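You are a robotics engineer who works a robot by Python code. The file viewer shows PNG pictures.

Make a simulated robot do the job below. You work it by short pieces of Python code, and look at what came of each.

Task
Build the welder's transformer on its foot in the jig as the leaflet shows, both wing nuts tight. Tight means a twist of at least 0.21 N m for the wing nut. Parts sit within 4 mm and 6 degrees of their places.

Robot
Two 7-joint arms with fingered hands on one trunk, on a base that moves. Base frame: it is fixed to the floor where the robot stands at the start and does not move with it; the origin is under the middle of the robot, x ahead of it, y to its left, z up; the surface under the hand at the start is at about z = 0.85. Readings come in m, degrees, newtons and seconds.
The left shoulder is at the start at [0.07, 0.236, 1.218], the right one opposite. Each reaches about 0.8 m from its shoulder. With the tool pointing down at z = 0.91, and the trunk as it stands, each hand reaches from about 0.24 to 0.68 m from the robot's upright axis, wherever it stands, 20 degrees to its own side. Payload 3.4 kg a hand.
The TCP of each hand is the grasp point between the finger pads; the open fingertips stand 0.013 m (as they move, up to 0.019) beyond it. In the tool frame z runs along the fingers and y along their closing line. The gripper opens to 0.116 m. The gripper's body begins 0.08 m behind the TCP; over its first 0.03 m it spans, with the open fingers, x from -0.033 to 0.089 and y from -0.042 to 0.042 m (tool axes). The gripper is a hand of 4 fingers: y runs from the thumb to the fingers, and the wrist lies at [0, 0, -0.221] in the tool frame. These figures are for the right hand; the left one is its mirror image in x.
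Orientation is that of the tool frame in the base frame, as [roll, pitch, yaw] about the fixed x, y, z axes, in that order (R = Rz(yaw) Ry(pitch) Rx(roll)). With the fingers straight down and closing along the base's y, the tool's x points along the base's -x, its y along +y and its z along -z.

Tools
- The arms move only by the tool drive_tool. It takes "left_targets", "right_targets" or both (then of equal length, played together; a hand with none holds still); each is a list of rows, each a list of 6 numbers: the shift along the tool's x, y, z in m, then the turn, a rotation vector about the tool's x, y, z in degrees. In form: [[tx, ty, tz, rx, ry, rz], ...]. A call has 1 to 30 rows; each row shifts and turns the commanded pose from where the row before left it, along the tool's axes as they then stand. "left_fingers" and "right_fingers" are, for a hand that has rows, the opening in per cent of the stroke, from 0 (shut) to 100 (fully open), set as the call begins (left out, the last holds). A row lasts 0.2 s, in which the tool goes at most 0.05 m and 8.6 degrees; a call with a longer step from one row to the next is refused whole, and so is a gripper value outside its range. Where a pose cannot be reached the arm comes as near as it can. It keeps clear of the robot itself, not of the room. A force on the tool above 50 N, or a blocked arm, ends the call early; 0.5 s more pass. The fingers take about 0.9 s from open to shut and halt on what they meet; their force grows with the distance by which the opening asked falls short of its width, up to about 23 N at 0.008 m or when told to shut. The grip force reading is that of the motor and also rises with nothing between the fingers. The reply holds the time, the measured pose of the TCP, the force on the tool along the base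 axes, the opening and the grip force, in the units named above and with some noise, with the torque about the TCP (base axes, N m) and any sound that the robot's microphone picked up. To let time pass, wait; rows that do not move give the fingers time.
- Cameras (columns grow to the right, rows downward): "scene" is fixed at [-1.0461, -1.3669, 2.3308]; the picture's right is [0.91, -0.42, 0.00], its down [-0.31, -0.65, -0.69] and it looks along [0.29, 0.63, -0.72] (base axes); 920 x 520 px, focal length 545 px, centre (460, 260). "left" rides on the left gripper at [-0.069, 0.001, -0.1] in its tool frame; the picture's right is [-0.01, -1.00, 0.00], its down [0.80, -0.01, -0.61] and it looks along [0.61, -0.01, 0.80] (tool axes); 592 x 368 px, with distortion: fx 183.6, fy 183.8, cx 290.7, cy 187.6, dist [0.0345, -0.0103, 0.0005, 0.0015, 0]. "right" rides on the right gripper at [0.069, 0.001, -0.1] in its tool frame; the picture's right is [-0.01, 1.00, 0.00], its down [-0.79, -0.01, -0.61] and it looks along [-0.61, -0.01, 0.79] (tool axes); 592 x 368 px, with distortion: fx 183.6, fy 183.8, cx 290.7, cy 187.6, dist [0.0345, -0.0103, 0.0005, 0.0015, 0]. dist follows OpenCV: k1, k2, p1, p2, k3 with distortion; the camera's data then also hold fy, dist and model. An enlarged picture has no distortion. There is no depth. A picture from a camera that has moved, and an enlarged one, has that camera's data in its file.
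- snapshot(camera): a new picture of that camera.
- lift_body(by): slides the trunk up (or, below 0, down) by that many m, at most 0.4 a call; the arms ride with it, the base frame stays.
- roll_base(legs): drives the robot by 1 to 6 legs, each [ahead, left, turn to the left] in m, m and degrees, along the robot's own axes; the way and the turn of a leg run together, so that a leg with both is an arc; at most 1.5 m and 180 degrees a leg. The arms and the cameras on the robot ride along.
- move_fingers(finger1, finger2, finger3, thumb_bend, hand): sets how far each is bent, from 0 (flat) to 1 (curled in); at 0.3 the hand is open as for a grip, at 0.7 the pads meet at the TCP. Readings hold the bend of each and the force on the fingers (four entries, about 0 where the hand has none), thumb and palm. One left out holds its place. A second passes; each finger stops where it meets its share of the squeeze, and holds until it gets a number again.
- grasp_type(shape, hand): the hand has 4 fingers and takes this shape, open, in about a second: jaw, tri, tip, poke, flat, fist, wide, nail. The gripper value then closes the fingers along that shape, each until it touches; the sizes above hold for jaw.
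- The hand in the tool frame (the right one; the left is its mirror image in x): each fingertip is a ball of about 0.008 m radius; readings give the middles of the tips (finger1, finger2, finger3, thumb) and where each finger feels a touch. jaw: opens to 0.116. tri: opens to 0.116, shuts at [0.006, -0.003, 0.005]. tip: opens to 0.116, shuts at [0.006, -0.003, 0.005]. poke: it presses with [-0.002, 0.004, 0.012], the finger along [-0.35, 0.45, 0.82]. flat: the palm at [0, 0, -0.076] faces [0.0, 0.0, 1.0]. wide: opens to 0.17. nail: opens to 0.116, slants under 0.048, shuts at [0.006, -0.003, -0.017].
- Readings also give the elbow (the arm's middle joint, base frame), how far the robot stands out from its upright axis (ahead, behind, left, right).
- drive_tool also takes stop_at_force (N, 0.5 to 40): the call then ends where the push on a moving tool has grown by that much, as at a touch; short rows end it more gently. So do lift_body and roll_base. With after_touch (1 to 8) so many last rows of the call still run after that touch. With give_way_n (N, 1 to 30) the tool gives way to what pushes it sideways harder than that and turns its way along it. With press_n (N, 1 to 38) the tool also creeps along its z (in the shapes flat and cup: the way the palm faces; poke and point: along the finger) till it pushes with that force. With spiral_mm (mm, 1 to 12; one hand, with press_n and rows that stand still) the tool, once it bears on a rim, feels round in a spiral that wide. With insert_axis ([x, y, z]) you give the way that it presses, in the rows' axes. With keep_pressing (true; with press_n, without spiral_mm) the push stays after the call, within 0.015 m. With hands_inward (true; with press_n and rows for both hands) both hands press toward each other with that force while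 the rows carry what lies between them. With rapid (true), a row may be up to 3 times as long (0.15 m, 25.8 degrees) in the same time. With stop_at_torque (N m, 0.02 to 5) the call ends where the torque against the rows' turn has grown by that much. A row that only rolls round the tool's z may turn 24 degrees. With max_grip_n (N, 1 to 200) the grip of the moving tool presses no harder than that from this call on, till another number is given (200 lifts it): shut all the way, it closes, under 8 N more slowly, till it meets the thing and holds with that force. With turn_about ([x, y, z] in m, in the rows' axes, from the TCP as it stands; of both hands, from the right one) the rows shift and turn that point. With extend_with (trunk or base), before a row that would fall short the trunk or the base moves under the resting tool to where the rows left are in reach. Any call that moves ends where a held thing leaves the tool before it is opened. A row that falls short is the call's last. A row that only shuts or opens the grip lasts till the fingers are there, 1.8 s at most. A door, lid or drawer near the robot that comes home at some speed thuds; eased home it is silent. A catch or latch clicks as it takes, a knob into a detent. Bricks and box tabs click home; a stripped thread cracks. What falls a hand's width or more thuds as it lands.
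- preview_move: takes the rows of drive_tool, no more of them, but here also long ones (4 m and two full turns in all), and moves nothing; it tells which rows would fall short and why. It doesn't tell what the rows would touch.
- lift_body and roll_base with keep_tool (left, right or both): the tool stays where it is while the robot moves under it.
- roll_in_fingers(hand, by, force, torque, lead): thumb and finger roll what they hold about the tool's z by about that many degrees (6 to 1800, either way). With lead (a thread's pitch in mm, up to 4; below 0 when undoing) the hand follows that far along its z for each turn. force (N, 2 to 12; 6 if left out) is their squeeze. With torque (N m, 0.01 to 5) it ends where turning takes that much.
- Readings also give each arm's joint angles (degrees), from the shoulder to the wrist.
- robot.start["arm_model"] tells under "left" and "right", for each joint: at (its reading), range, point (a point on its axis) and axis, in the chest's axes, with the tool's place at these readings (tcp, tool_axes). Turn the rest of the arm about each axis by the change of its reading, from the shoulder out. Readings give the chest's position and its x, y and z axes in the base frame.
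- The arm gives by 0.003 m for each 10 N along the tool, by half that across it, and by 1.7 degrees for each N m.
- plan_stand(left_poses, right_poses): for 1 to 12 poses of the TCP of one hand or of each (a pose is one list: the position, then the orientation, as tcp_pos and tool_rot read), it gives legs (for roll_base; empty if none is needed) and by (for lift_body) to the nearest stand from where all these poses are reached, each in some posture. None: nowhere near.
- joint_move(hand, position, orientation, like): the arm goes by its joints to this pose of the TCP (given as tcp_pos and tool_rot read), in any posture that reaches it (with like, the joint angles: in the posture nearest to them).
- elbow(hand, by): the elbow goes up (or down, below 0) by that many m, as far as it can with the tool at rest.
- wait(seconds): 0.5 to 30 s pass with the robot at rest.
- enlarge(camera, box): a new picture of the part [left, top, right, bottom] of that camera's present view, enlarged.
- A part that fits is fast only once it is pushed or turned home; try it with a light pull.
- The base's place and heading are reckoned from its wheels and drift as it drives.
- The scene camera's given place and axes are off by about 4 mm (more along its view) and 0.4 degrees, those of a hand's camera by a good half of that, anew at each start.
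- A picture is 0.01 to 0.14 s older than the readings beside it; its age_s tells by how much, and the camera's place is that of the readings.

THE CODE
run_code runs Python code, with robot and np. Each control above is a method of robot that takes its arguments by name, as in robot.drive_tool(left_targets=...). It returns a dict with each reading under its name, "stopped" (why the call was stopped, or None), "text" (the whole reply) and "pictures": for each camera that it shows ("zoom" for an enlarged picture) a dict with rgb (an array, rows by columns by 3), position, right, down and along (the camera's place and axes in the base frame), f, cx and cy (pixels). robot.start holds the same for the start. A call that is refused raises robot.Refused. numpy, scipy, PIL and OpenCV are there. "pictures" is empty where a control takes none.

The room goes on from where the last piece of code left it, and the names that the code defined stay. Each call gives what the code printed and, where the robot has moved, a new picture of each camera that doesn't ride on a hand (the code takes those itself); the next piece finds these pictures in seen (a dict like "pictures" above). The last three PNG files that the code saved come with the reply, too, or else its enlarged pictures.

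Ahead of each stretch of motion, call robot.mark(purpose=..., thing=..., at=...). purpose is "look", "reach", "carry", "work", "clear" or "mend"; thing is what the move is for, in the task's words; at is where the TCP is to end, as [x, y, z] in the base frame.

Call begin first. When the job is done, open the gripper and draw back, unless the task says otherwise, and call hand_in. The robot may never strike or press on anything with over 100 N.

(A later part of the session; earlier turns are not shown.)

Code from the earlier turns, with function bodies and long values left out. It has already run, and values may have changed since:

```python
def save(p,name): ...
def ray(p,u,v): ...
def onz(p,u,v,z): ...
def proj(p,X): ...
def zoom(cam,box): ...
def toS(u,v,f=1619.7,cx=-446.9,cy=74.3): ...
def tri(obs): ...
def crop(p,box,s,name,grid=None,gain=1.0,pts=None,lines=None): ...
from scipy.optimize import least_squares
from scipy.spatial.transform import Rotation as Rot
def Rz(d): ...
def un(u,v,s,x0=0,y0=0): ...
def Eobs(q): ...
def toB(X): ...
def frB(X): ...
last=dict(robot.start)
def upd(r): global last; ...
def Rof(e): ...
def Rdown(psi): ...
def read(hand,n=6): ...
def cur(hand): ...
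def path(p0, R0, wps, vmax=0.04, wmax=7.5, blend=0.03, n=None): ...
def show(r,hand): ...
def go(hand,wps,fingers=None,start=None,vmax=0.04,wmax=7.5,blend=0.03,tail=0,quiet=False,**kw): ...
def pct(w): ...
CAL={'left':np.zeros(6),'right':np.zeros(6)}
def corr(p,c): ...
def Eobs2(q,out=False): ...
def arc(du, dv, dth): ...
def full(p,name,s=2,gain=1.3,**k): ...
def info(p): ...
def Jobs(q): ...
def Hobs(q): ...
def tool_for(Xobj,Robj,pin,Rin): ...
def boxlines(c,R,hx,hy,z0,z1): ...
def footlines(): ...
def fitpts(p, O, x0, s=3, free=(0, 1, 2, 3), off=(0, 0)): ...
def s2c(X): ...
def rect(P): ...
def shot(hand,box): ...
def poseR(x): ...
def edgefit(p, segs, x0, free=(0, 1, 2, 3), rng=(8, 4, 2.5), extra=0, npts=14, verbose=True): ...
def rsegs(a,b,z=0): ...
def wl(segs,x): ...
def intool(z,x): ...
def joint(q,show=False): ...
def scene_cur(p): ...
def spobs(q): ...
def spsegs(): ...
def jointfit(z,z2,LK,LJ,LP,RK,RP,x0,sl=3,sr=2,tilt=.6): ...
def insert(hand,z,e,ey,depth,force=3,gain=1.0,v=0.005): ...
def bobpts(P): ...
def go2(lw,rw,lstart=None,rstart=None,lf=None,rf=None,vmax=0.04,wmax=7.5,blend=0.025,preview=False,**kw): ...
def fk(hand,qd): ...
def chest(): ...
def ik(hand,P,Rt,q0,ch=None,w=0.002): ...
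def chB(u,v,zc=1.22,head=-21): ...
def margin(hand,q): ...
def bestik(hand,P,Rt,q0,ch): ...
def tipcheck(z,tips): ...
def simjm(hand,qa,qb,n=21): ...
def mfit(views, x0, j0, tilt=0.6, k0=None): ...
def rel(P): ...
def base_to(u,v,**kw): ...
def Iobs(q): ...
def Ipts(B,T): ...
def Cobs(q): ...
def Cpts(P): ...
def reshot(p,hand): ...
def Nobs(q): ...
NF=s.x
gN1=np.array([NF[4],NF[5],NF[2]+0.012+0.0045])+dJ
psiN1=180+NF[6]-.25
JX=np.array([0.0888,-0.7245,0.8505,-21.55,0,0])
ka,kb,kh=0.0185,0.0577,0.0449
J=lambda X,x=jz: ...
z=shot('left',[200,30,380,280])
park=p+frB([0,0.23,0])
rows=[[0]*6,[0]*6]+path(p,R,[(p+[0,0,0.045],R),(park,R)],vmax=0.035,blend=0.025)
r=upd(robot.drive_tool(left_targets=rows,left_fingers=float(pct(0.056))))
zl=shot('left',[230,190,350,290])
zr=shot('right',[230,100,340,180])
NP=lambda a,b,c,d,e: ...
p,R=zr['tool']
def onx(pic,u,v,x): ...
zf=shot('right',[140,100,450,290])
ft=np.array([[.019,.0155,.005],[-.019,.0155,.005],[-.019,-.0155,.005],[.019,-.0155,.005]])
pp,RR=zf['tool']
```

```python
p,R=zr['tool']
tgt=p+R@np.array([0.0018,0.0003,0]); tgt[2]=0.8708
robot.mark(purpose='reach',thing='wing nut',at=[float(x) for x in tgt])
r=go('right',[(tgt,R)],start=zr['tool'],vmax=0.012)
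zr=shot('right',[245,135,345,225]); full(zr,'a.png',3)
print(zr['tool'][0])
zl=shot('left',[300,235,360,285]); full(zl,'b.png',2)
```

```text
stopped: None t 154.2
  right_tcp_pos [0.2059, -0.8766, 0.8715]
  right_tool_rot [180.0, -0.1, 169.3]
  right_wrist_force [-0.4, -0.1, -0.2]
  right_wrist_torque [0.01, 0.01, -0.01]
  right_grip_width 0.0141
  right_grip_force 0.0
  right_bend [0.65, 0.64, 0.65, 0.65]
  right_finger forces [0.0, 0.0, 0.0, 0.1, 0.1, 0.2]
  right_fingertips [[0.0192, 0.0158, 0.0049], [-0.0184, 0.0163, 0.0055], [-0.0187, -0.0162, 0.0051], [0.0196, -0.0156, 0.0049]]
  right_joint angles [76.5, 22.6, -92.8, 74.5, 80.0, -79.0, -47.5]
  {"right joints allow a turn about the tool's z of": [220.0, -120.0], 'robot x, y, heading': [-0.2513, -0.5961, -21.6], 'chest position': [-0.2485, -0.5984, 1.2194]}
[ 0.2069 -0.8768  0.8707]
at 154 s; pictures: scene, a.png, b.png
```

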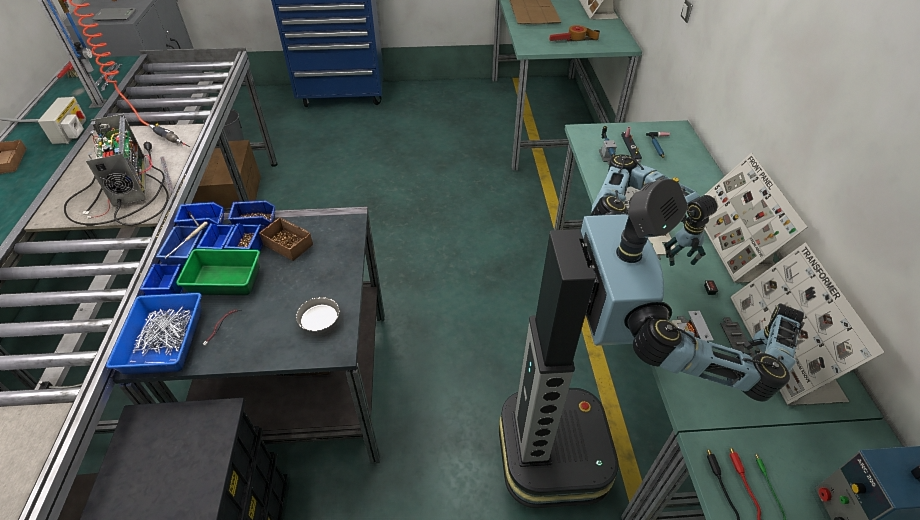

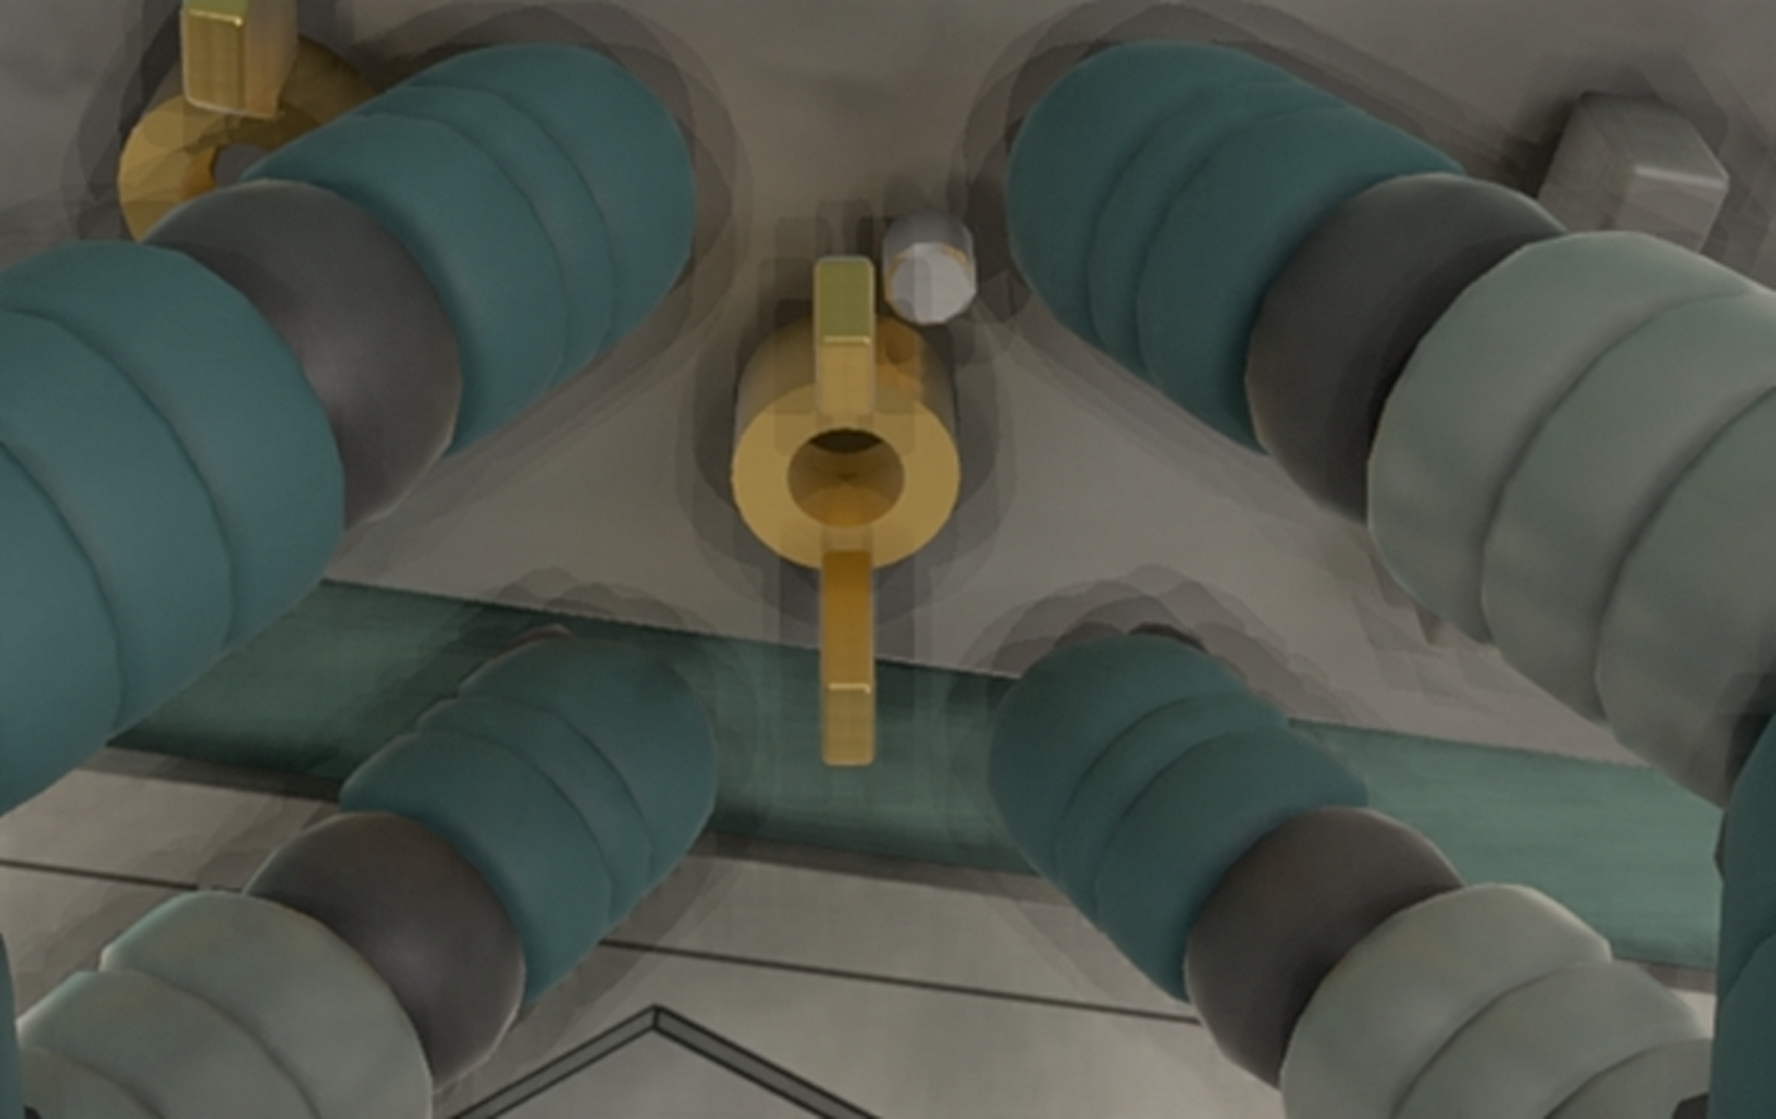

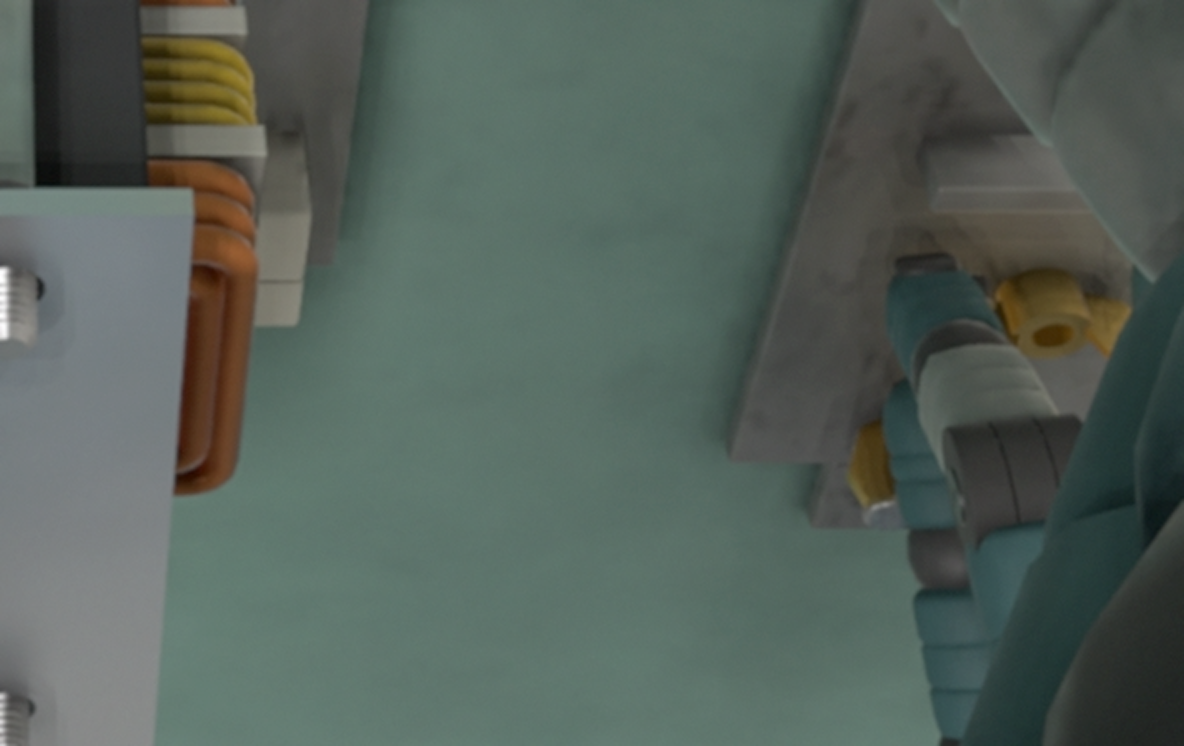

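```python
p,R=zr['tool']
def ontz(pic,u,v,zt):
    o,d=ray(pic,u,v); p,R=pic['tool']; o=R.T@(o-p); d=R.T@d
    return o+d*(zt-o[2])/d[2]
for (u,v,zz) in [(846,478,0.8615),(844,260,0.866),(848,765,0.866),(846,342,0.870),(849,688,0.870)]:
    X=onz(zr,*un(u,v,3),zz); print(R.T@(X-p))
for u,v in [(553,190),(1150,190),(600,757),(1108,757)]:
    print('ball',ontz(zr,*un(u,v,3),0.005),ontz(zr,*un(u,v,3),0.006))
print('hub dia',np.linalg.norm(onz(zr,*un(733,478,3),0.8615)-onz(zr,*un(960,478,3),0.8615)))
```

```text
[-0.0001 -0.0001  0.0092]
[ 0.0161 -0.0001  0.0048]
[-0.0177 -0.      0.0047]
[ 0.0136 -0.0001  0.0008]
[-0.0086  0.      0.0007]
ball [ 0.02   -0.0148  0.005 ] [ 0.0195 -0.0149  0.006 ]
ball [0.0198 0.0153 0.005 ] [0.0193 0.0154 0.006 ]
ball [-0.0172 -0.015   0.005 ] [-0.018  -0.0151  0.006 ]
ball [-0.0174  0.0156  0.005 ] [-0.0182  0.0158  0.006 ]
hub dia 0.012973217136700488
at 154 s; pictures: none, as the robot has not moved
```

```python
r=upd(robot.drive_tool(right_targets=[[0]*6]*2,right_fingers=0,max_grip_n=10)); show(r,'right')
zg=shot('right',[245,135,345,225]); full(zg,'a.png',3)
```

```text
stopped: None t 155.6
  right_tcp_pos [0.2059, -0.8767, 0.8713]
  right_tool_rot [180.0, -0.1, 169.3]
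  right_wrist_force [-0.6, -0.6, -0.4]
  right_mean force [-0.13, 0.04, -0.04]
  right_wrist_torque [0.0, -0.01, 0.01]
  right_grip_width 0.0001
  right_grip_force 6.6
  right_bend [0.72, 0.7, 0.71, 0.71]
  right_finger forces [0.0, 6.5, 6.4, 0.1, 0.0, 0.0]
  right_fingertips [[0.0185, 0.0044, 0.0044], [-0.0185, 0.0074, 0.0033], [-0.0188, -0.0073, 0.004], [0.0193, -0.0046, 0.0029]]
  right_touch [None, [-0.0179, 0.0021, 0.0054], [-0.0186, -0.0012, 0.0048], None]
  right_joint angles [76.5, 22.7, -92.8, 74.5, 79.9, -79.0, -47.5]
  {"right joints allow a turn about the tool's z of": [220.0, -120.0], 'robot x, y, heading': [-0.2513, -0.5961, -21.6], 'chest position': [-0.2485, -0.5984, 1.2194]}
at 156 s; pictures: scene, a.png
```

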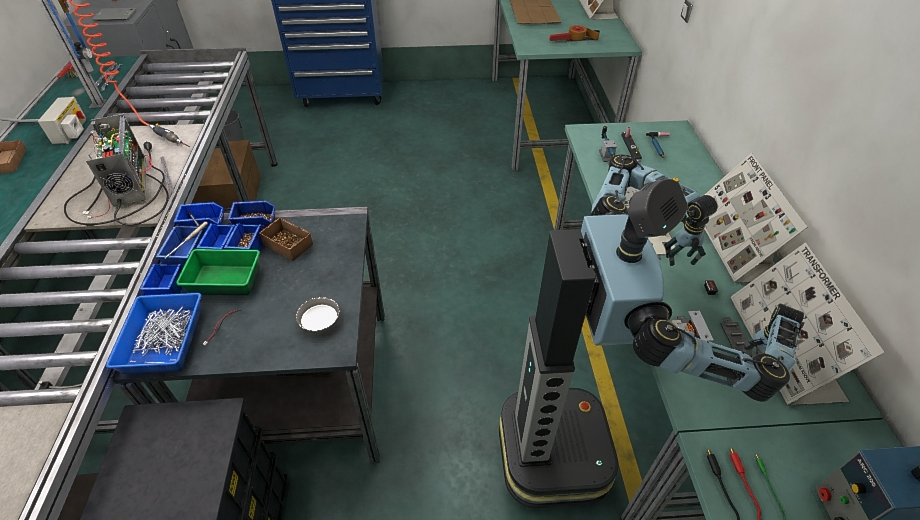

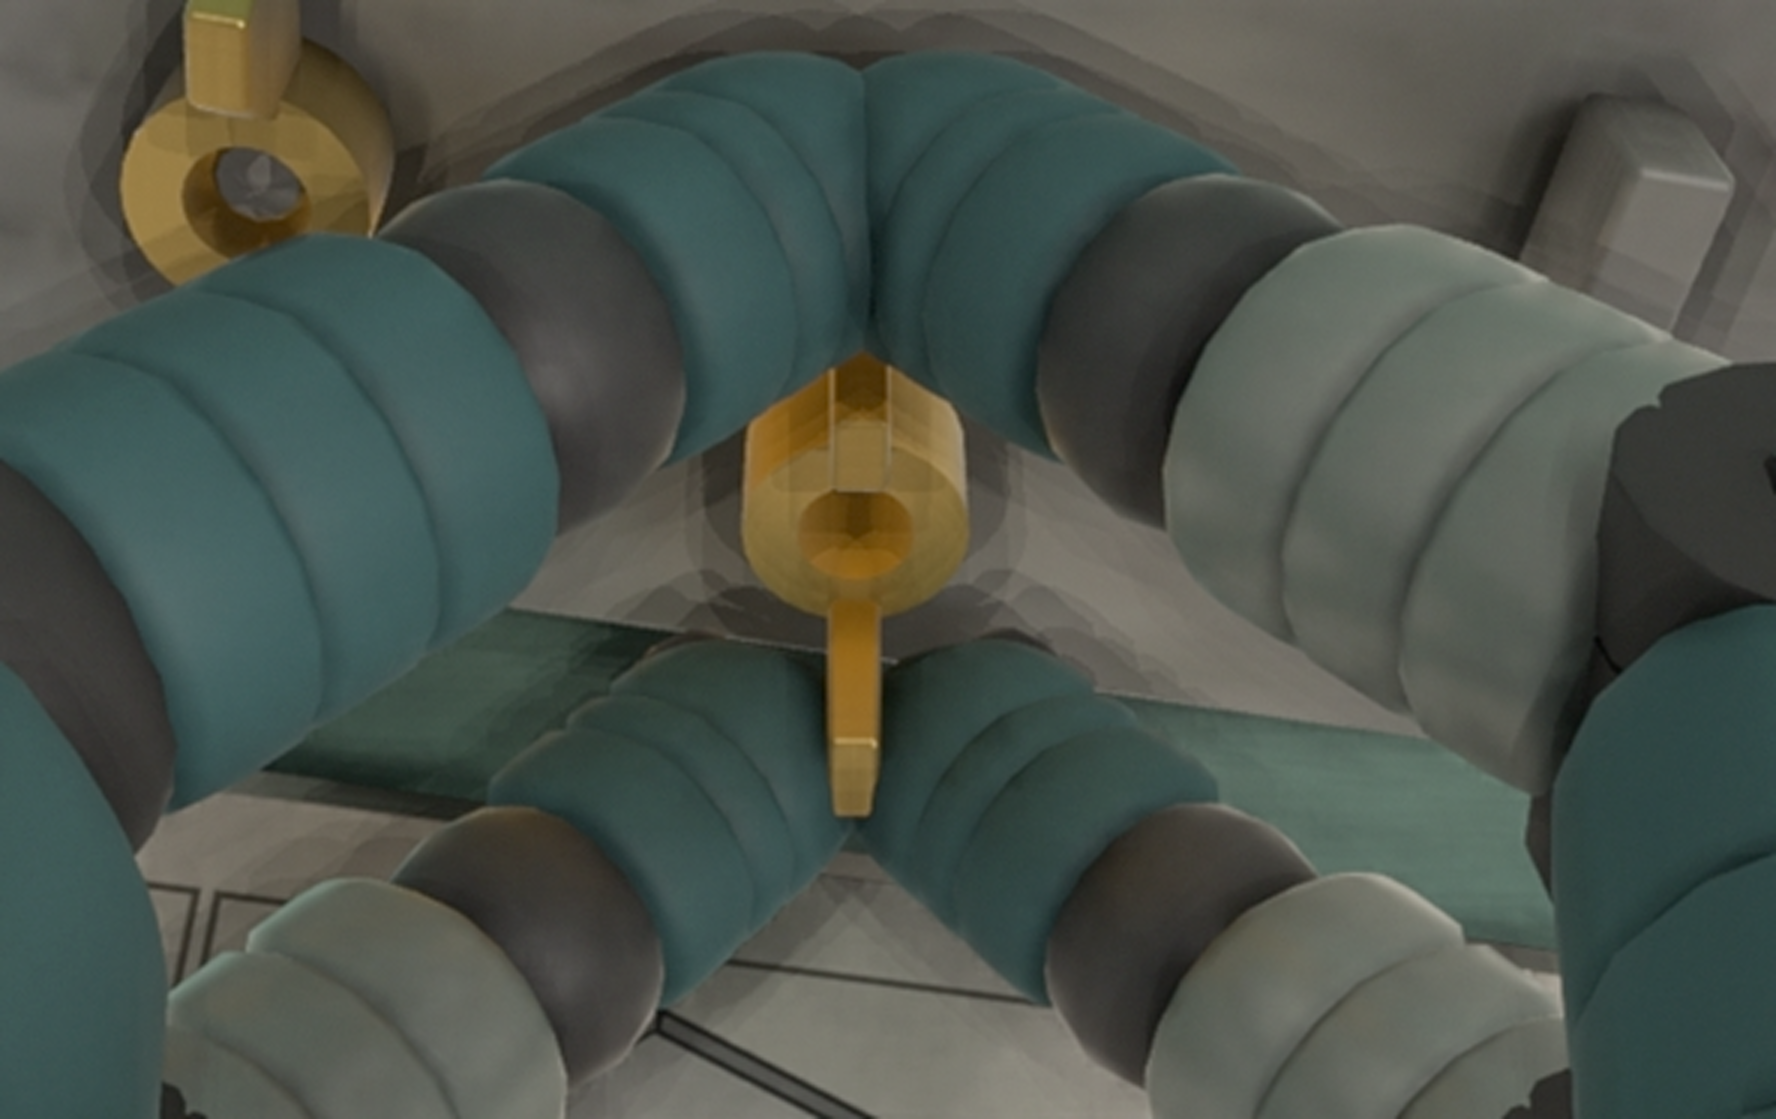

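```python
def circ(r,z,a0=0,a1=360,n=12):
    A=np.radians(np.linspace(a0,a1,n+1)); P=[(r*np.cos(a),r*np.sin(a),z) for a in A]
    return list(zip(P[:-1],P[1:]))
zg2=shot('right',[277,155,312,205]); 
print(zg2['rgb'].shape)
full(zg2,'a.png',2,gain=1.5)
z3=zoom('scene',[725,325,775,370]); full(z3,'b.png',1)
zl=shot('left',[335,240,365,270]); full(zl,'c.png',2)
```

```text
(373, 592, 3)
at 156 s; pictures: a.png, b.png, c.png
```

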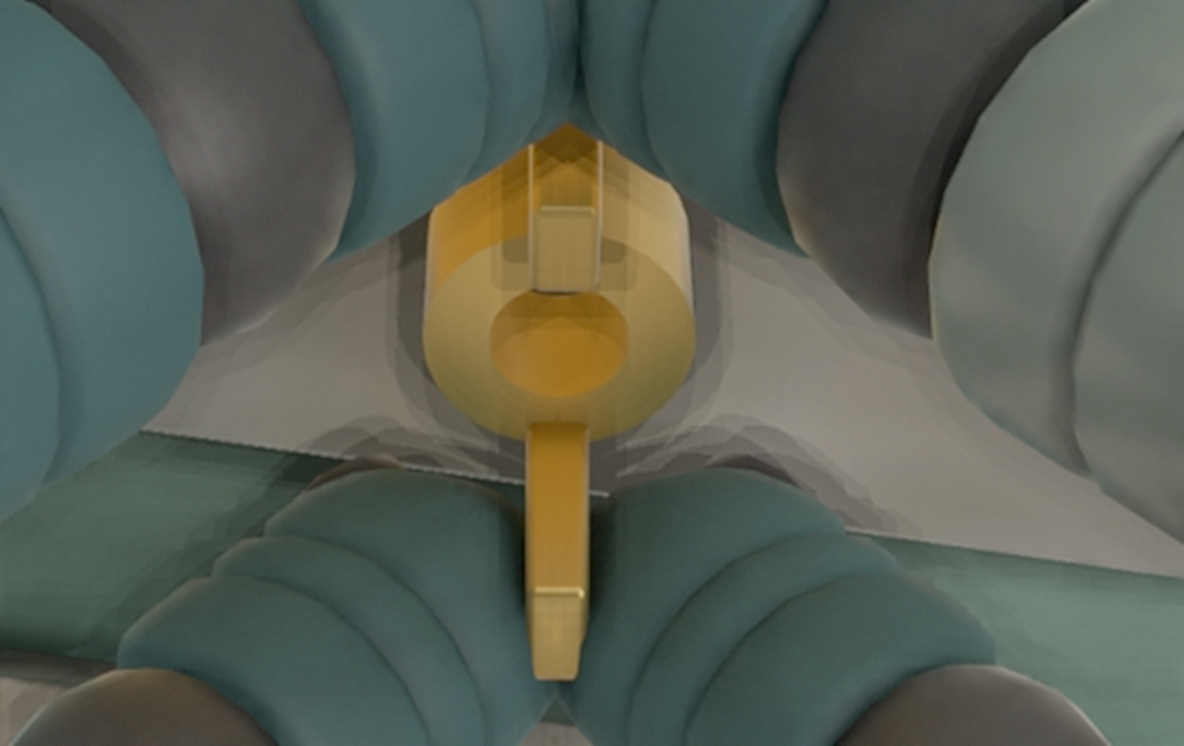

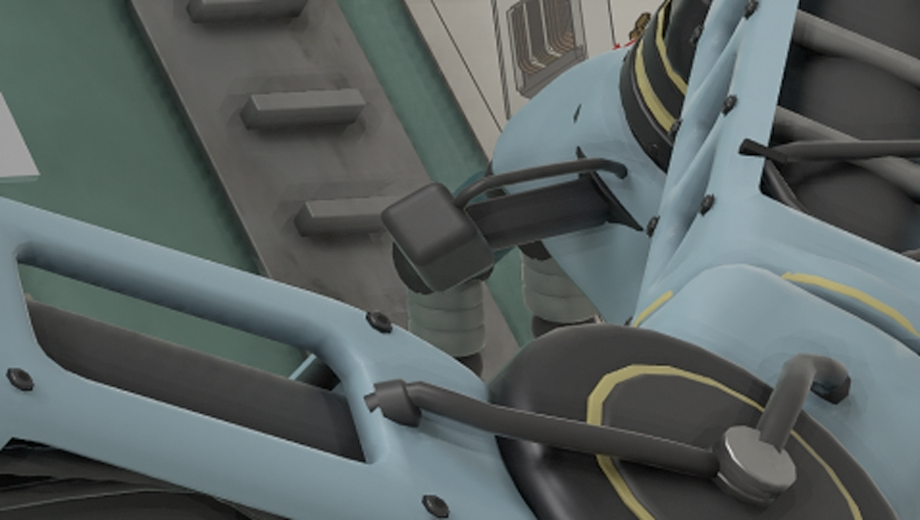

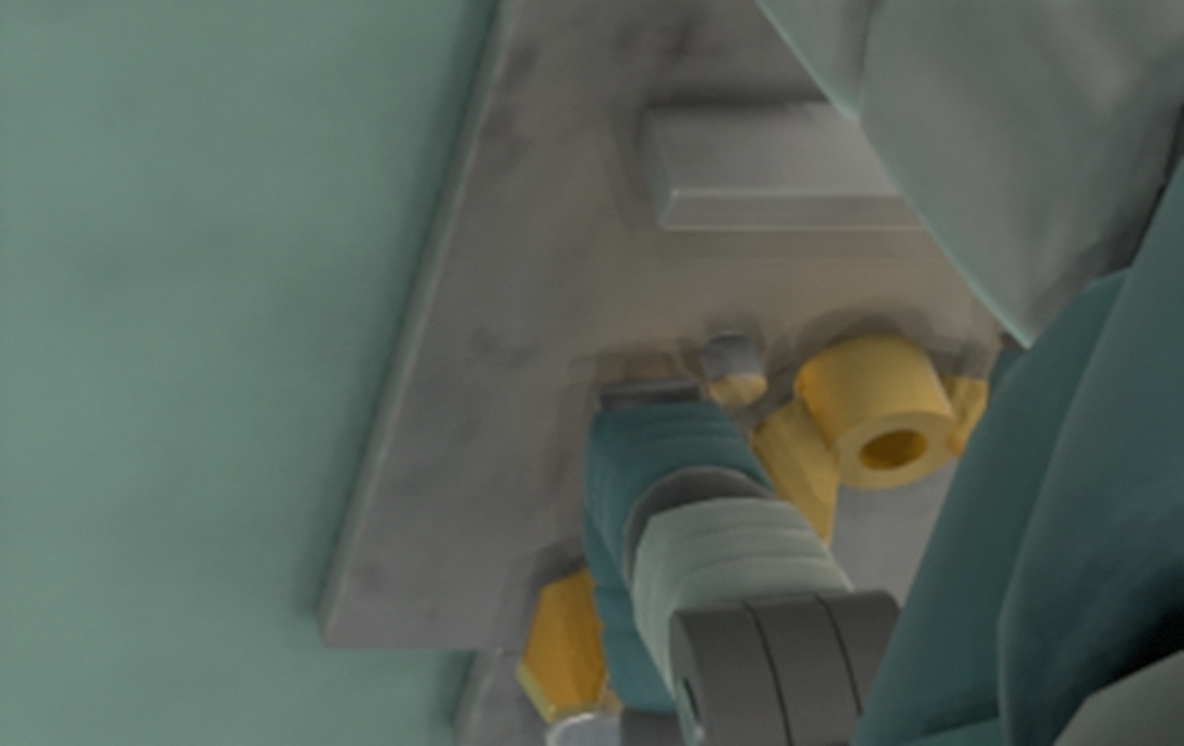

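```python
def nutfit(pic,O,s,x0=(0,0,0.017,0,0,0),free=(0,1,2,3,4,5)):
    # nut frame: x along wings (toward camera), z up ; returns pose in the tool frame
    p,R=pic['tool'];B=np.diag([1.,-1,-1]);x0=np.array(x0,float);free=list(free)
    def f(q):
        x=x0.copy();x[free]=q;Rn=Rot.from_rotvec(x[3:],degrees=True).as_matrix()@B
        return (proj(pic,[p+R@(Rn@np.array(X)+x[:3]) for X,u,v in O])-np.array([un(u,v,s) for X,u,v in O])).ravel()
    r=least_squares(f,x0[free],x_scale='jac');x=x0.copy();x[free]=r.x
    print('nut bottom in tool mm',(x[:3]*1e3).round(2),'rot',x[3:].round(2),'rms %.2f'%r.fun.std());return x
rt,ri,zt=0.0140,0.0090,0.0165
x=nutfit(zr,[((0,0,.008),846,478),((0,.0063,.008),733,478),((0,-.0063,.008),960,478),((.0158,0,.0125),844,262),((rt,0,zt),846,342),((ri,0,zt),846,418),((-ri,0,zt),849,688),((-rt,0,zt),848,765),((-.0063,0,.008),847,571),((-.0030,0,.008),847,527)],3)
x=nutfit(zg2,[((0,0,.008),560,343),((0,.0063,.008),424,338),((0,-.0063,.008),695,338),((rt,0,zt),568,208),((ri,0,zt),566,291),((-ri,0,zt),558,591),((-rt,0,zt),556,680),((-.0063,0,.008),557,444),((-.0030,0,.008),559,397)],2)
```

```text
nut bottom in tool mm [ 0.1  -0.05 16.87] rot [ 0.02 -0.17 -0.17] rms 0.96
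nut bottom in tool mm [-2.48  0.44 15.79] rot [0.34 3.38 1.05] rms 2.00
at 156 s; pictures: none, as the robot has not moved
```

```python
Jp=lambda X,x=JX:poseR(x)@np.array(X)+x[:3]
S1=Jp((0,Sb,Sz));S2=Jp((0,-Sb,Sz));print(S1,S2)
robot.mark(purpose='carry',thing='wing nut',at=[float(S1[0]),float(S1[1]),0.967])
p,R=zg2['tool']
r=go('right',[(p+[0,0,0.025],R)],start=zg2['tool'],vmax=0.008)
zg3=shot('right',[277,155,312,205]); full(zg3,'a.png',2,gain=1.5)
# preview of the carry and the first stroke
p,R=cur('right')
rows=[]
def prow(p,R,q,Q): return [float(v) for v in list(R.T@(q-p))+list(Rot.from_matrix(R.T@Q).as_rotvec(degrees=True))]
q1=p+[0,0,0.1];rows.append(prow(p,R,q1,Rdown(200)))
q2=S1+[0,0,0.03];rows.append(prow(q1,Rdown(200),q2,Rdown(315)))
rows+= [[0,0,0.014,0,0,0]]+[[0,0,0,0,0,110]]*3
print(robot.preview_move(right_targets=rows)['text'])
```

```text
[ 0.1053 -0.6828  0.9517] [ 0.0723 -0.7662  0.9517]
stopped: None t 157.0
  right_tcp_pos [0.207, -0.8771, 0.8944]
  right_tool_rot [180.0, -0.1, 169.3]
  right_wrist_force [0.1, -0.3, 0.3]
  right_wrist_torque [0.03, 0.03, 0.0]
  right_grip_width 0.0001
  right_grip_force 7.2
  right_bend [0.72, 0.7, 0.7, 0.7]
  right_finger forces [0.0, 6.3, 6.3, 0.0, 0.0, 0.0]
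  right_fingertips [[0.0185, 0.0044, 0.0044], [-0.0185, 0.0074, 0.0033], [-0.0188, -0.0073, 0.004], [0.019, -0.0039, 0.004]]
  right_touch [None, [-0.0175, 0.0023, 0.0042], [-0.019, -0.0014, 0.0036], None]
  right_joint angles [78.4, 23.6, -91.3, 76.6, 81.0, -81.7, -46.8]
  {"right joints allow a turn about the tool's z of": [220.0, -120.0], 'robot x, y, heading': [-0.2513, -0.5961, -21.6], 'chest position': [-0.2486, -0.5984, 1.2194]}
every row is in reach
right fingertips at the last pose, as now bent (base frame): [[0.123, -0.693, 0.965], [0.085, -0.685, 0.965], [0.089, -0.671, 0.965], [0.125, -0.684, 0.965]]
at 157 s; pictures: scene, a.png
```

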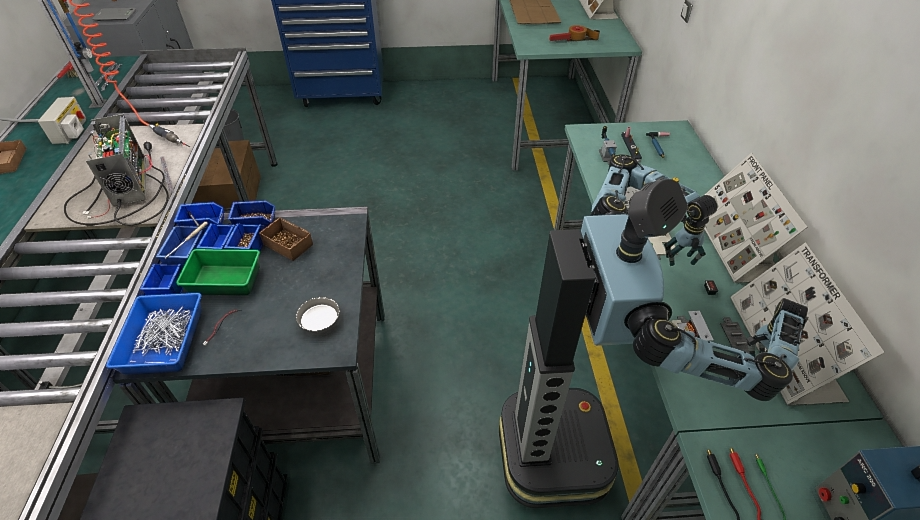

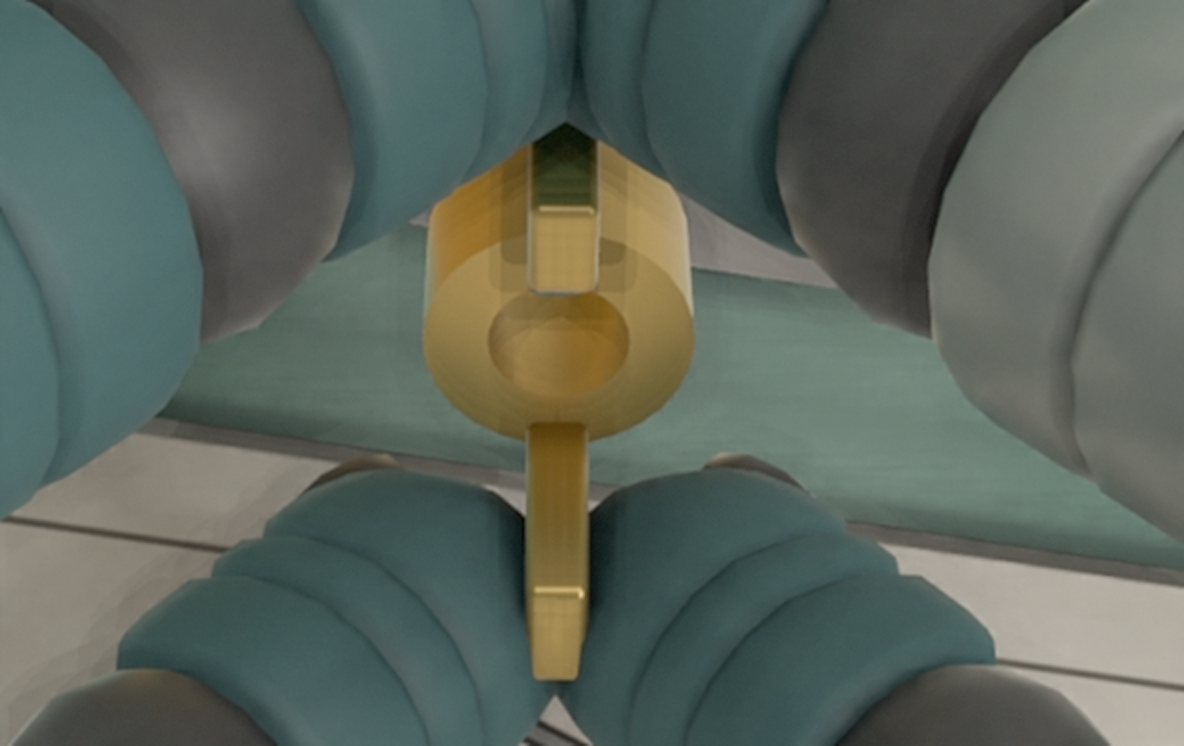

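```python
p,R=cur('right')
for S in (S1,S2):
  for psi in (320,328,335,342):
    rows=[];q1=p+[0,0,0.1];rows.append(prow(p,R,q1,Rdown(200)))
    q2=S+[0,0,0.02];rows.append(prow(q1,Rdown(200),q2,Rdown(psi)))
    t=robot.preview_move(right_targets=rows)['text']
    print(psi,t.split('\n')[0])
```

```text
320 every row is in reach
328 every row is in reach
335 every row is in reach
342 right hand would fall short: row 2 (row 2: joint 7 at its end (1 is at the shoulder); short by 0.02 m and 11.0 degrees; another posture of the arm reaches the last pose; with extend_with the robot looks for a place from which the rows are in reach)
320 every row is in reach
328 every row is in reach
335 right hand would fall short: row 2 (row 2: joint 7 at its end (1 is at the shoulder); short by 0.009 m and 7.0 degrees; another posture of the arm reaches the last pose; with extend_with the robot looks for a place from which the rows are in reach)
342 right hand would fall short: row 2 (row 2: joint 7 at its end (1 is at the shoulder); short by 0.02 m and 16.0 degrees; another posture of the arm reaches the last pose; with extend_with the robot looks for a place from which the rows are in reach)
(hand, P, Rt, q0, ch=None, w=0.002)
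at 157 s; pictures: scene
```

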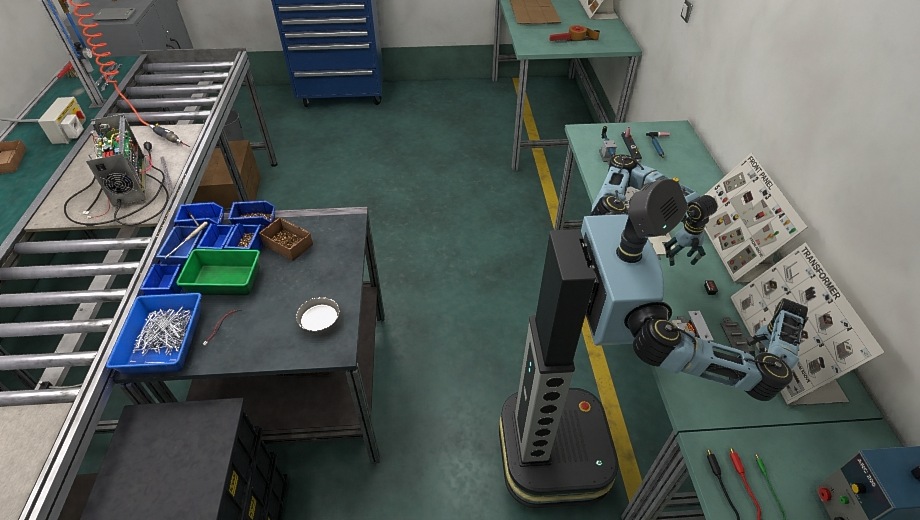

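```python
pinN=np.array([-0.0025,0.0004,0.0158])
p,R=zg3['tool']
Rn=Rdown(325); q=S1+[0,0,0.008]-Rn@pinN
wp=[(np.r_[p[:2]+0.15*(q[:2]-p[:2]),0.985],Rdown(215)),(np.r_[q[:2],0.998],Rdown(310)),(q,Rn)]
r=go('right',wp,start=zg3['tool'],vmax=0.03,wmax=7.3,blend=0.03)
zr=shot('right',[200,20,390,260]); full(zr,'a.png',3)
zl=shot('left',[270,235,312,272]); full(zl,'b.png',2)
z3=zoom('scene',[675,295,725,335]); full(z3,'c.png',1)
```

```text
stopped: None t 162.1
  right_tcp_pos [0.108, -0.6821, 0.9755]
  right_tool_rot [179.9, 0.2, -35.1]
  right_wrist_force [-0.4, -0.2, -0.1]
  right_wrist_torque [-0.01, -0.03, 0.0]
  right_grip_width 0.0001
  right_grip_force 7.1
  right_bend [0.72, 0.71, 0.71, 0.7]
  right_finger forces [0.0, 6.2, 6.4, 0.1, 0.1, 0.0]
  right_fingertips [[0.0185, 0.0044, 0.0044], [-0.0185, 0.0074, 0.0033], [-0.0188, -0.0073, 0.004], [0.019, -0.0039, 0.004]]
  right_touch [None, [-0.019, 0.0006, 0.0046], [-0.0191, -0.0023, 0.0046], None]
  right_joint angles [86.2, 9.6, -90.6, 101.1, 86.1, -89.5, -164.6]
  {"right joints allow a turn about the tool's z of": [340.0, 0.0], 'robot x, y, heading': [-0.2513, -0.5961, -21.6], 'chest position': [-0.2492, -0.597, 1.2201]}
at 162 s; pictures: scene, a.png, b.png, c.png
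```

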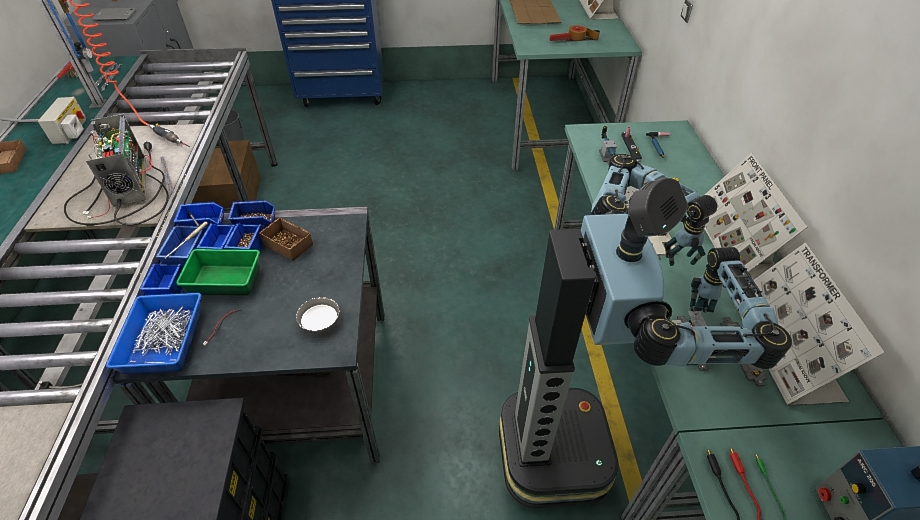

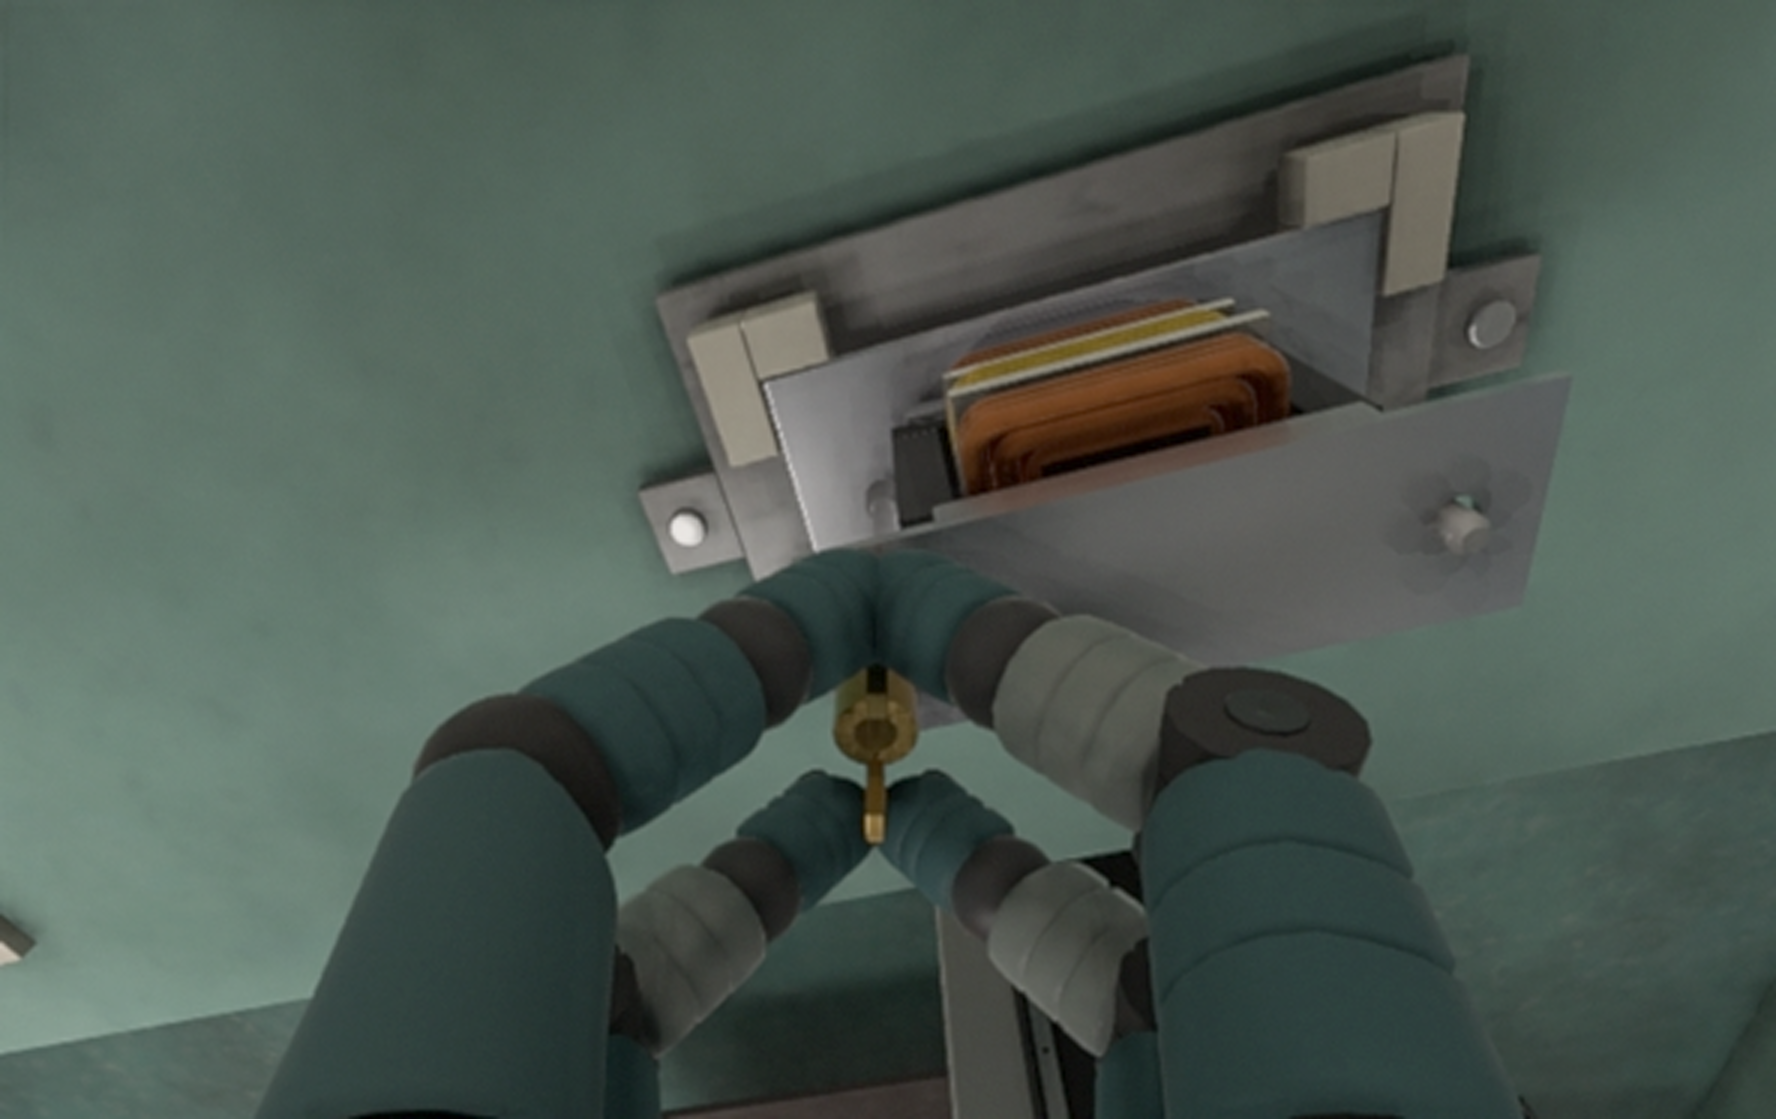

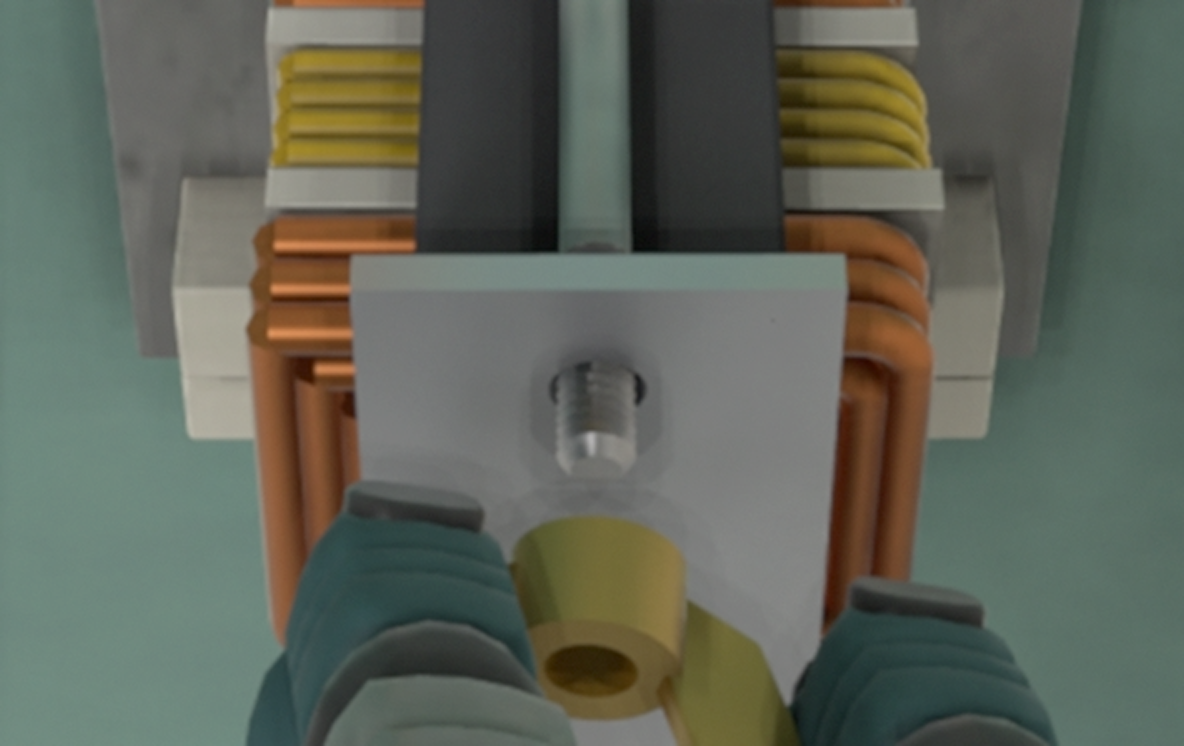

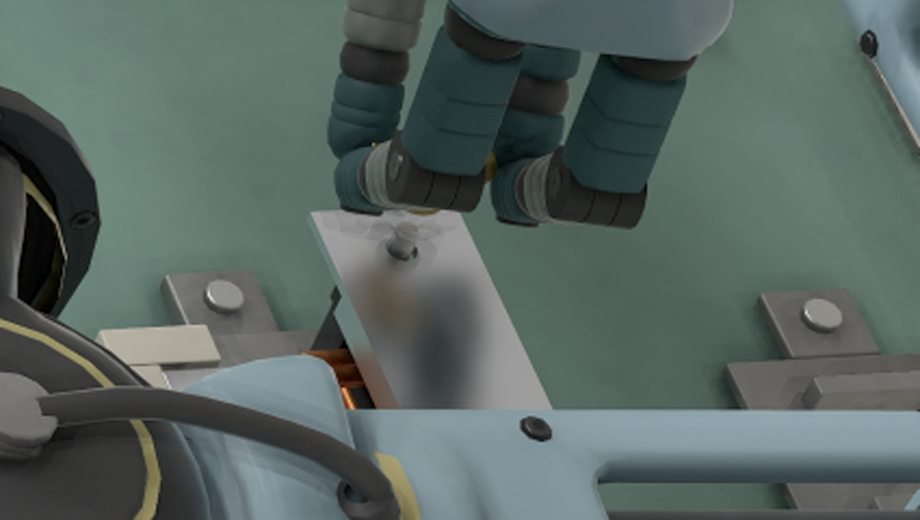

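```python
O=[((Ba,Bb,Bz),688,338),((Bi,Bb,Bz),731,466),((Ba,Bs,Bz),816,299),((Ba,-Bb,Bz),1464,116),((Bi,-Bb,Bz),1445,277),((Ba,-Bs,Bz),1304,155),((ka,-kb,0.0932),1571,378),((-ka,-kb,0.0932),1522,604),((0,-Sb,Sz),1470,537),((0,Sb,Fz+0.004),881,502)]
jr=fitpts(zr,O,JX[:4])
p,R=zr['tool']
st=Jp((0,Sb,Sz),jr); print('stud tip in tool',R.T@(st-p)); print('nut - stud',toB(p+R@pinN-st))
jr2=fitpts(zr,O,JX,free=range(6)); st=Jp((0,Sb,Sz),jr2);print('nut - stud',toB(p+R@pinN-st))
zg4=shot('right',[277,155,312,205]); full(zg4,'a.png',2,gain=1.7)
zb=shot('right',[270,105,320,150]); full(zb,'b.png',2,gain=1.7,lines=[(Jp((0,Sb,Fz),jr),Jp((0,Sb,Sz),jr))])
# left view
stl=Jp((0,Sb,Sz)); o,d=ray(zl,*un(596,464,2)); 
def onv(pic,u,v,X0):
    o,d=ray(pic,u,v);n=frB([0,1,0]);return o+d*((X0-o)@n)/(d@n)
A=onv(zl,*un(596,464,2),stl);Bn=onv(zl,*un(592,670,2),stl);print('left view hubtop-studtip',toB(Bn-A), A-stl)
```

```text
fit [  0.0898  -0.7257   0.8503 -21.4434   0.       0.    ] rms px 1.16 max 2.33
stud tip in tool [-0.001   0.0029  0.0237]
nut - stud [-0.0009  0.0028  0.0079]
fit [  0.0899  -0.7256   0.8502 -21.5351   0.3257  -0.0802] rms px 1.13 max 2.79
nut - stud [-0.0008  0.0032  0.0078]
left view hubtop-studtip [-0.0004 -0.      0.0162] [ 0.0011 -0.0004 -0.0005]
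at 162 s; pictures: a.png, b.png
```

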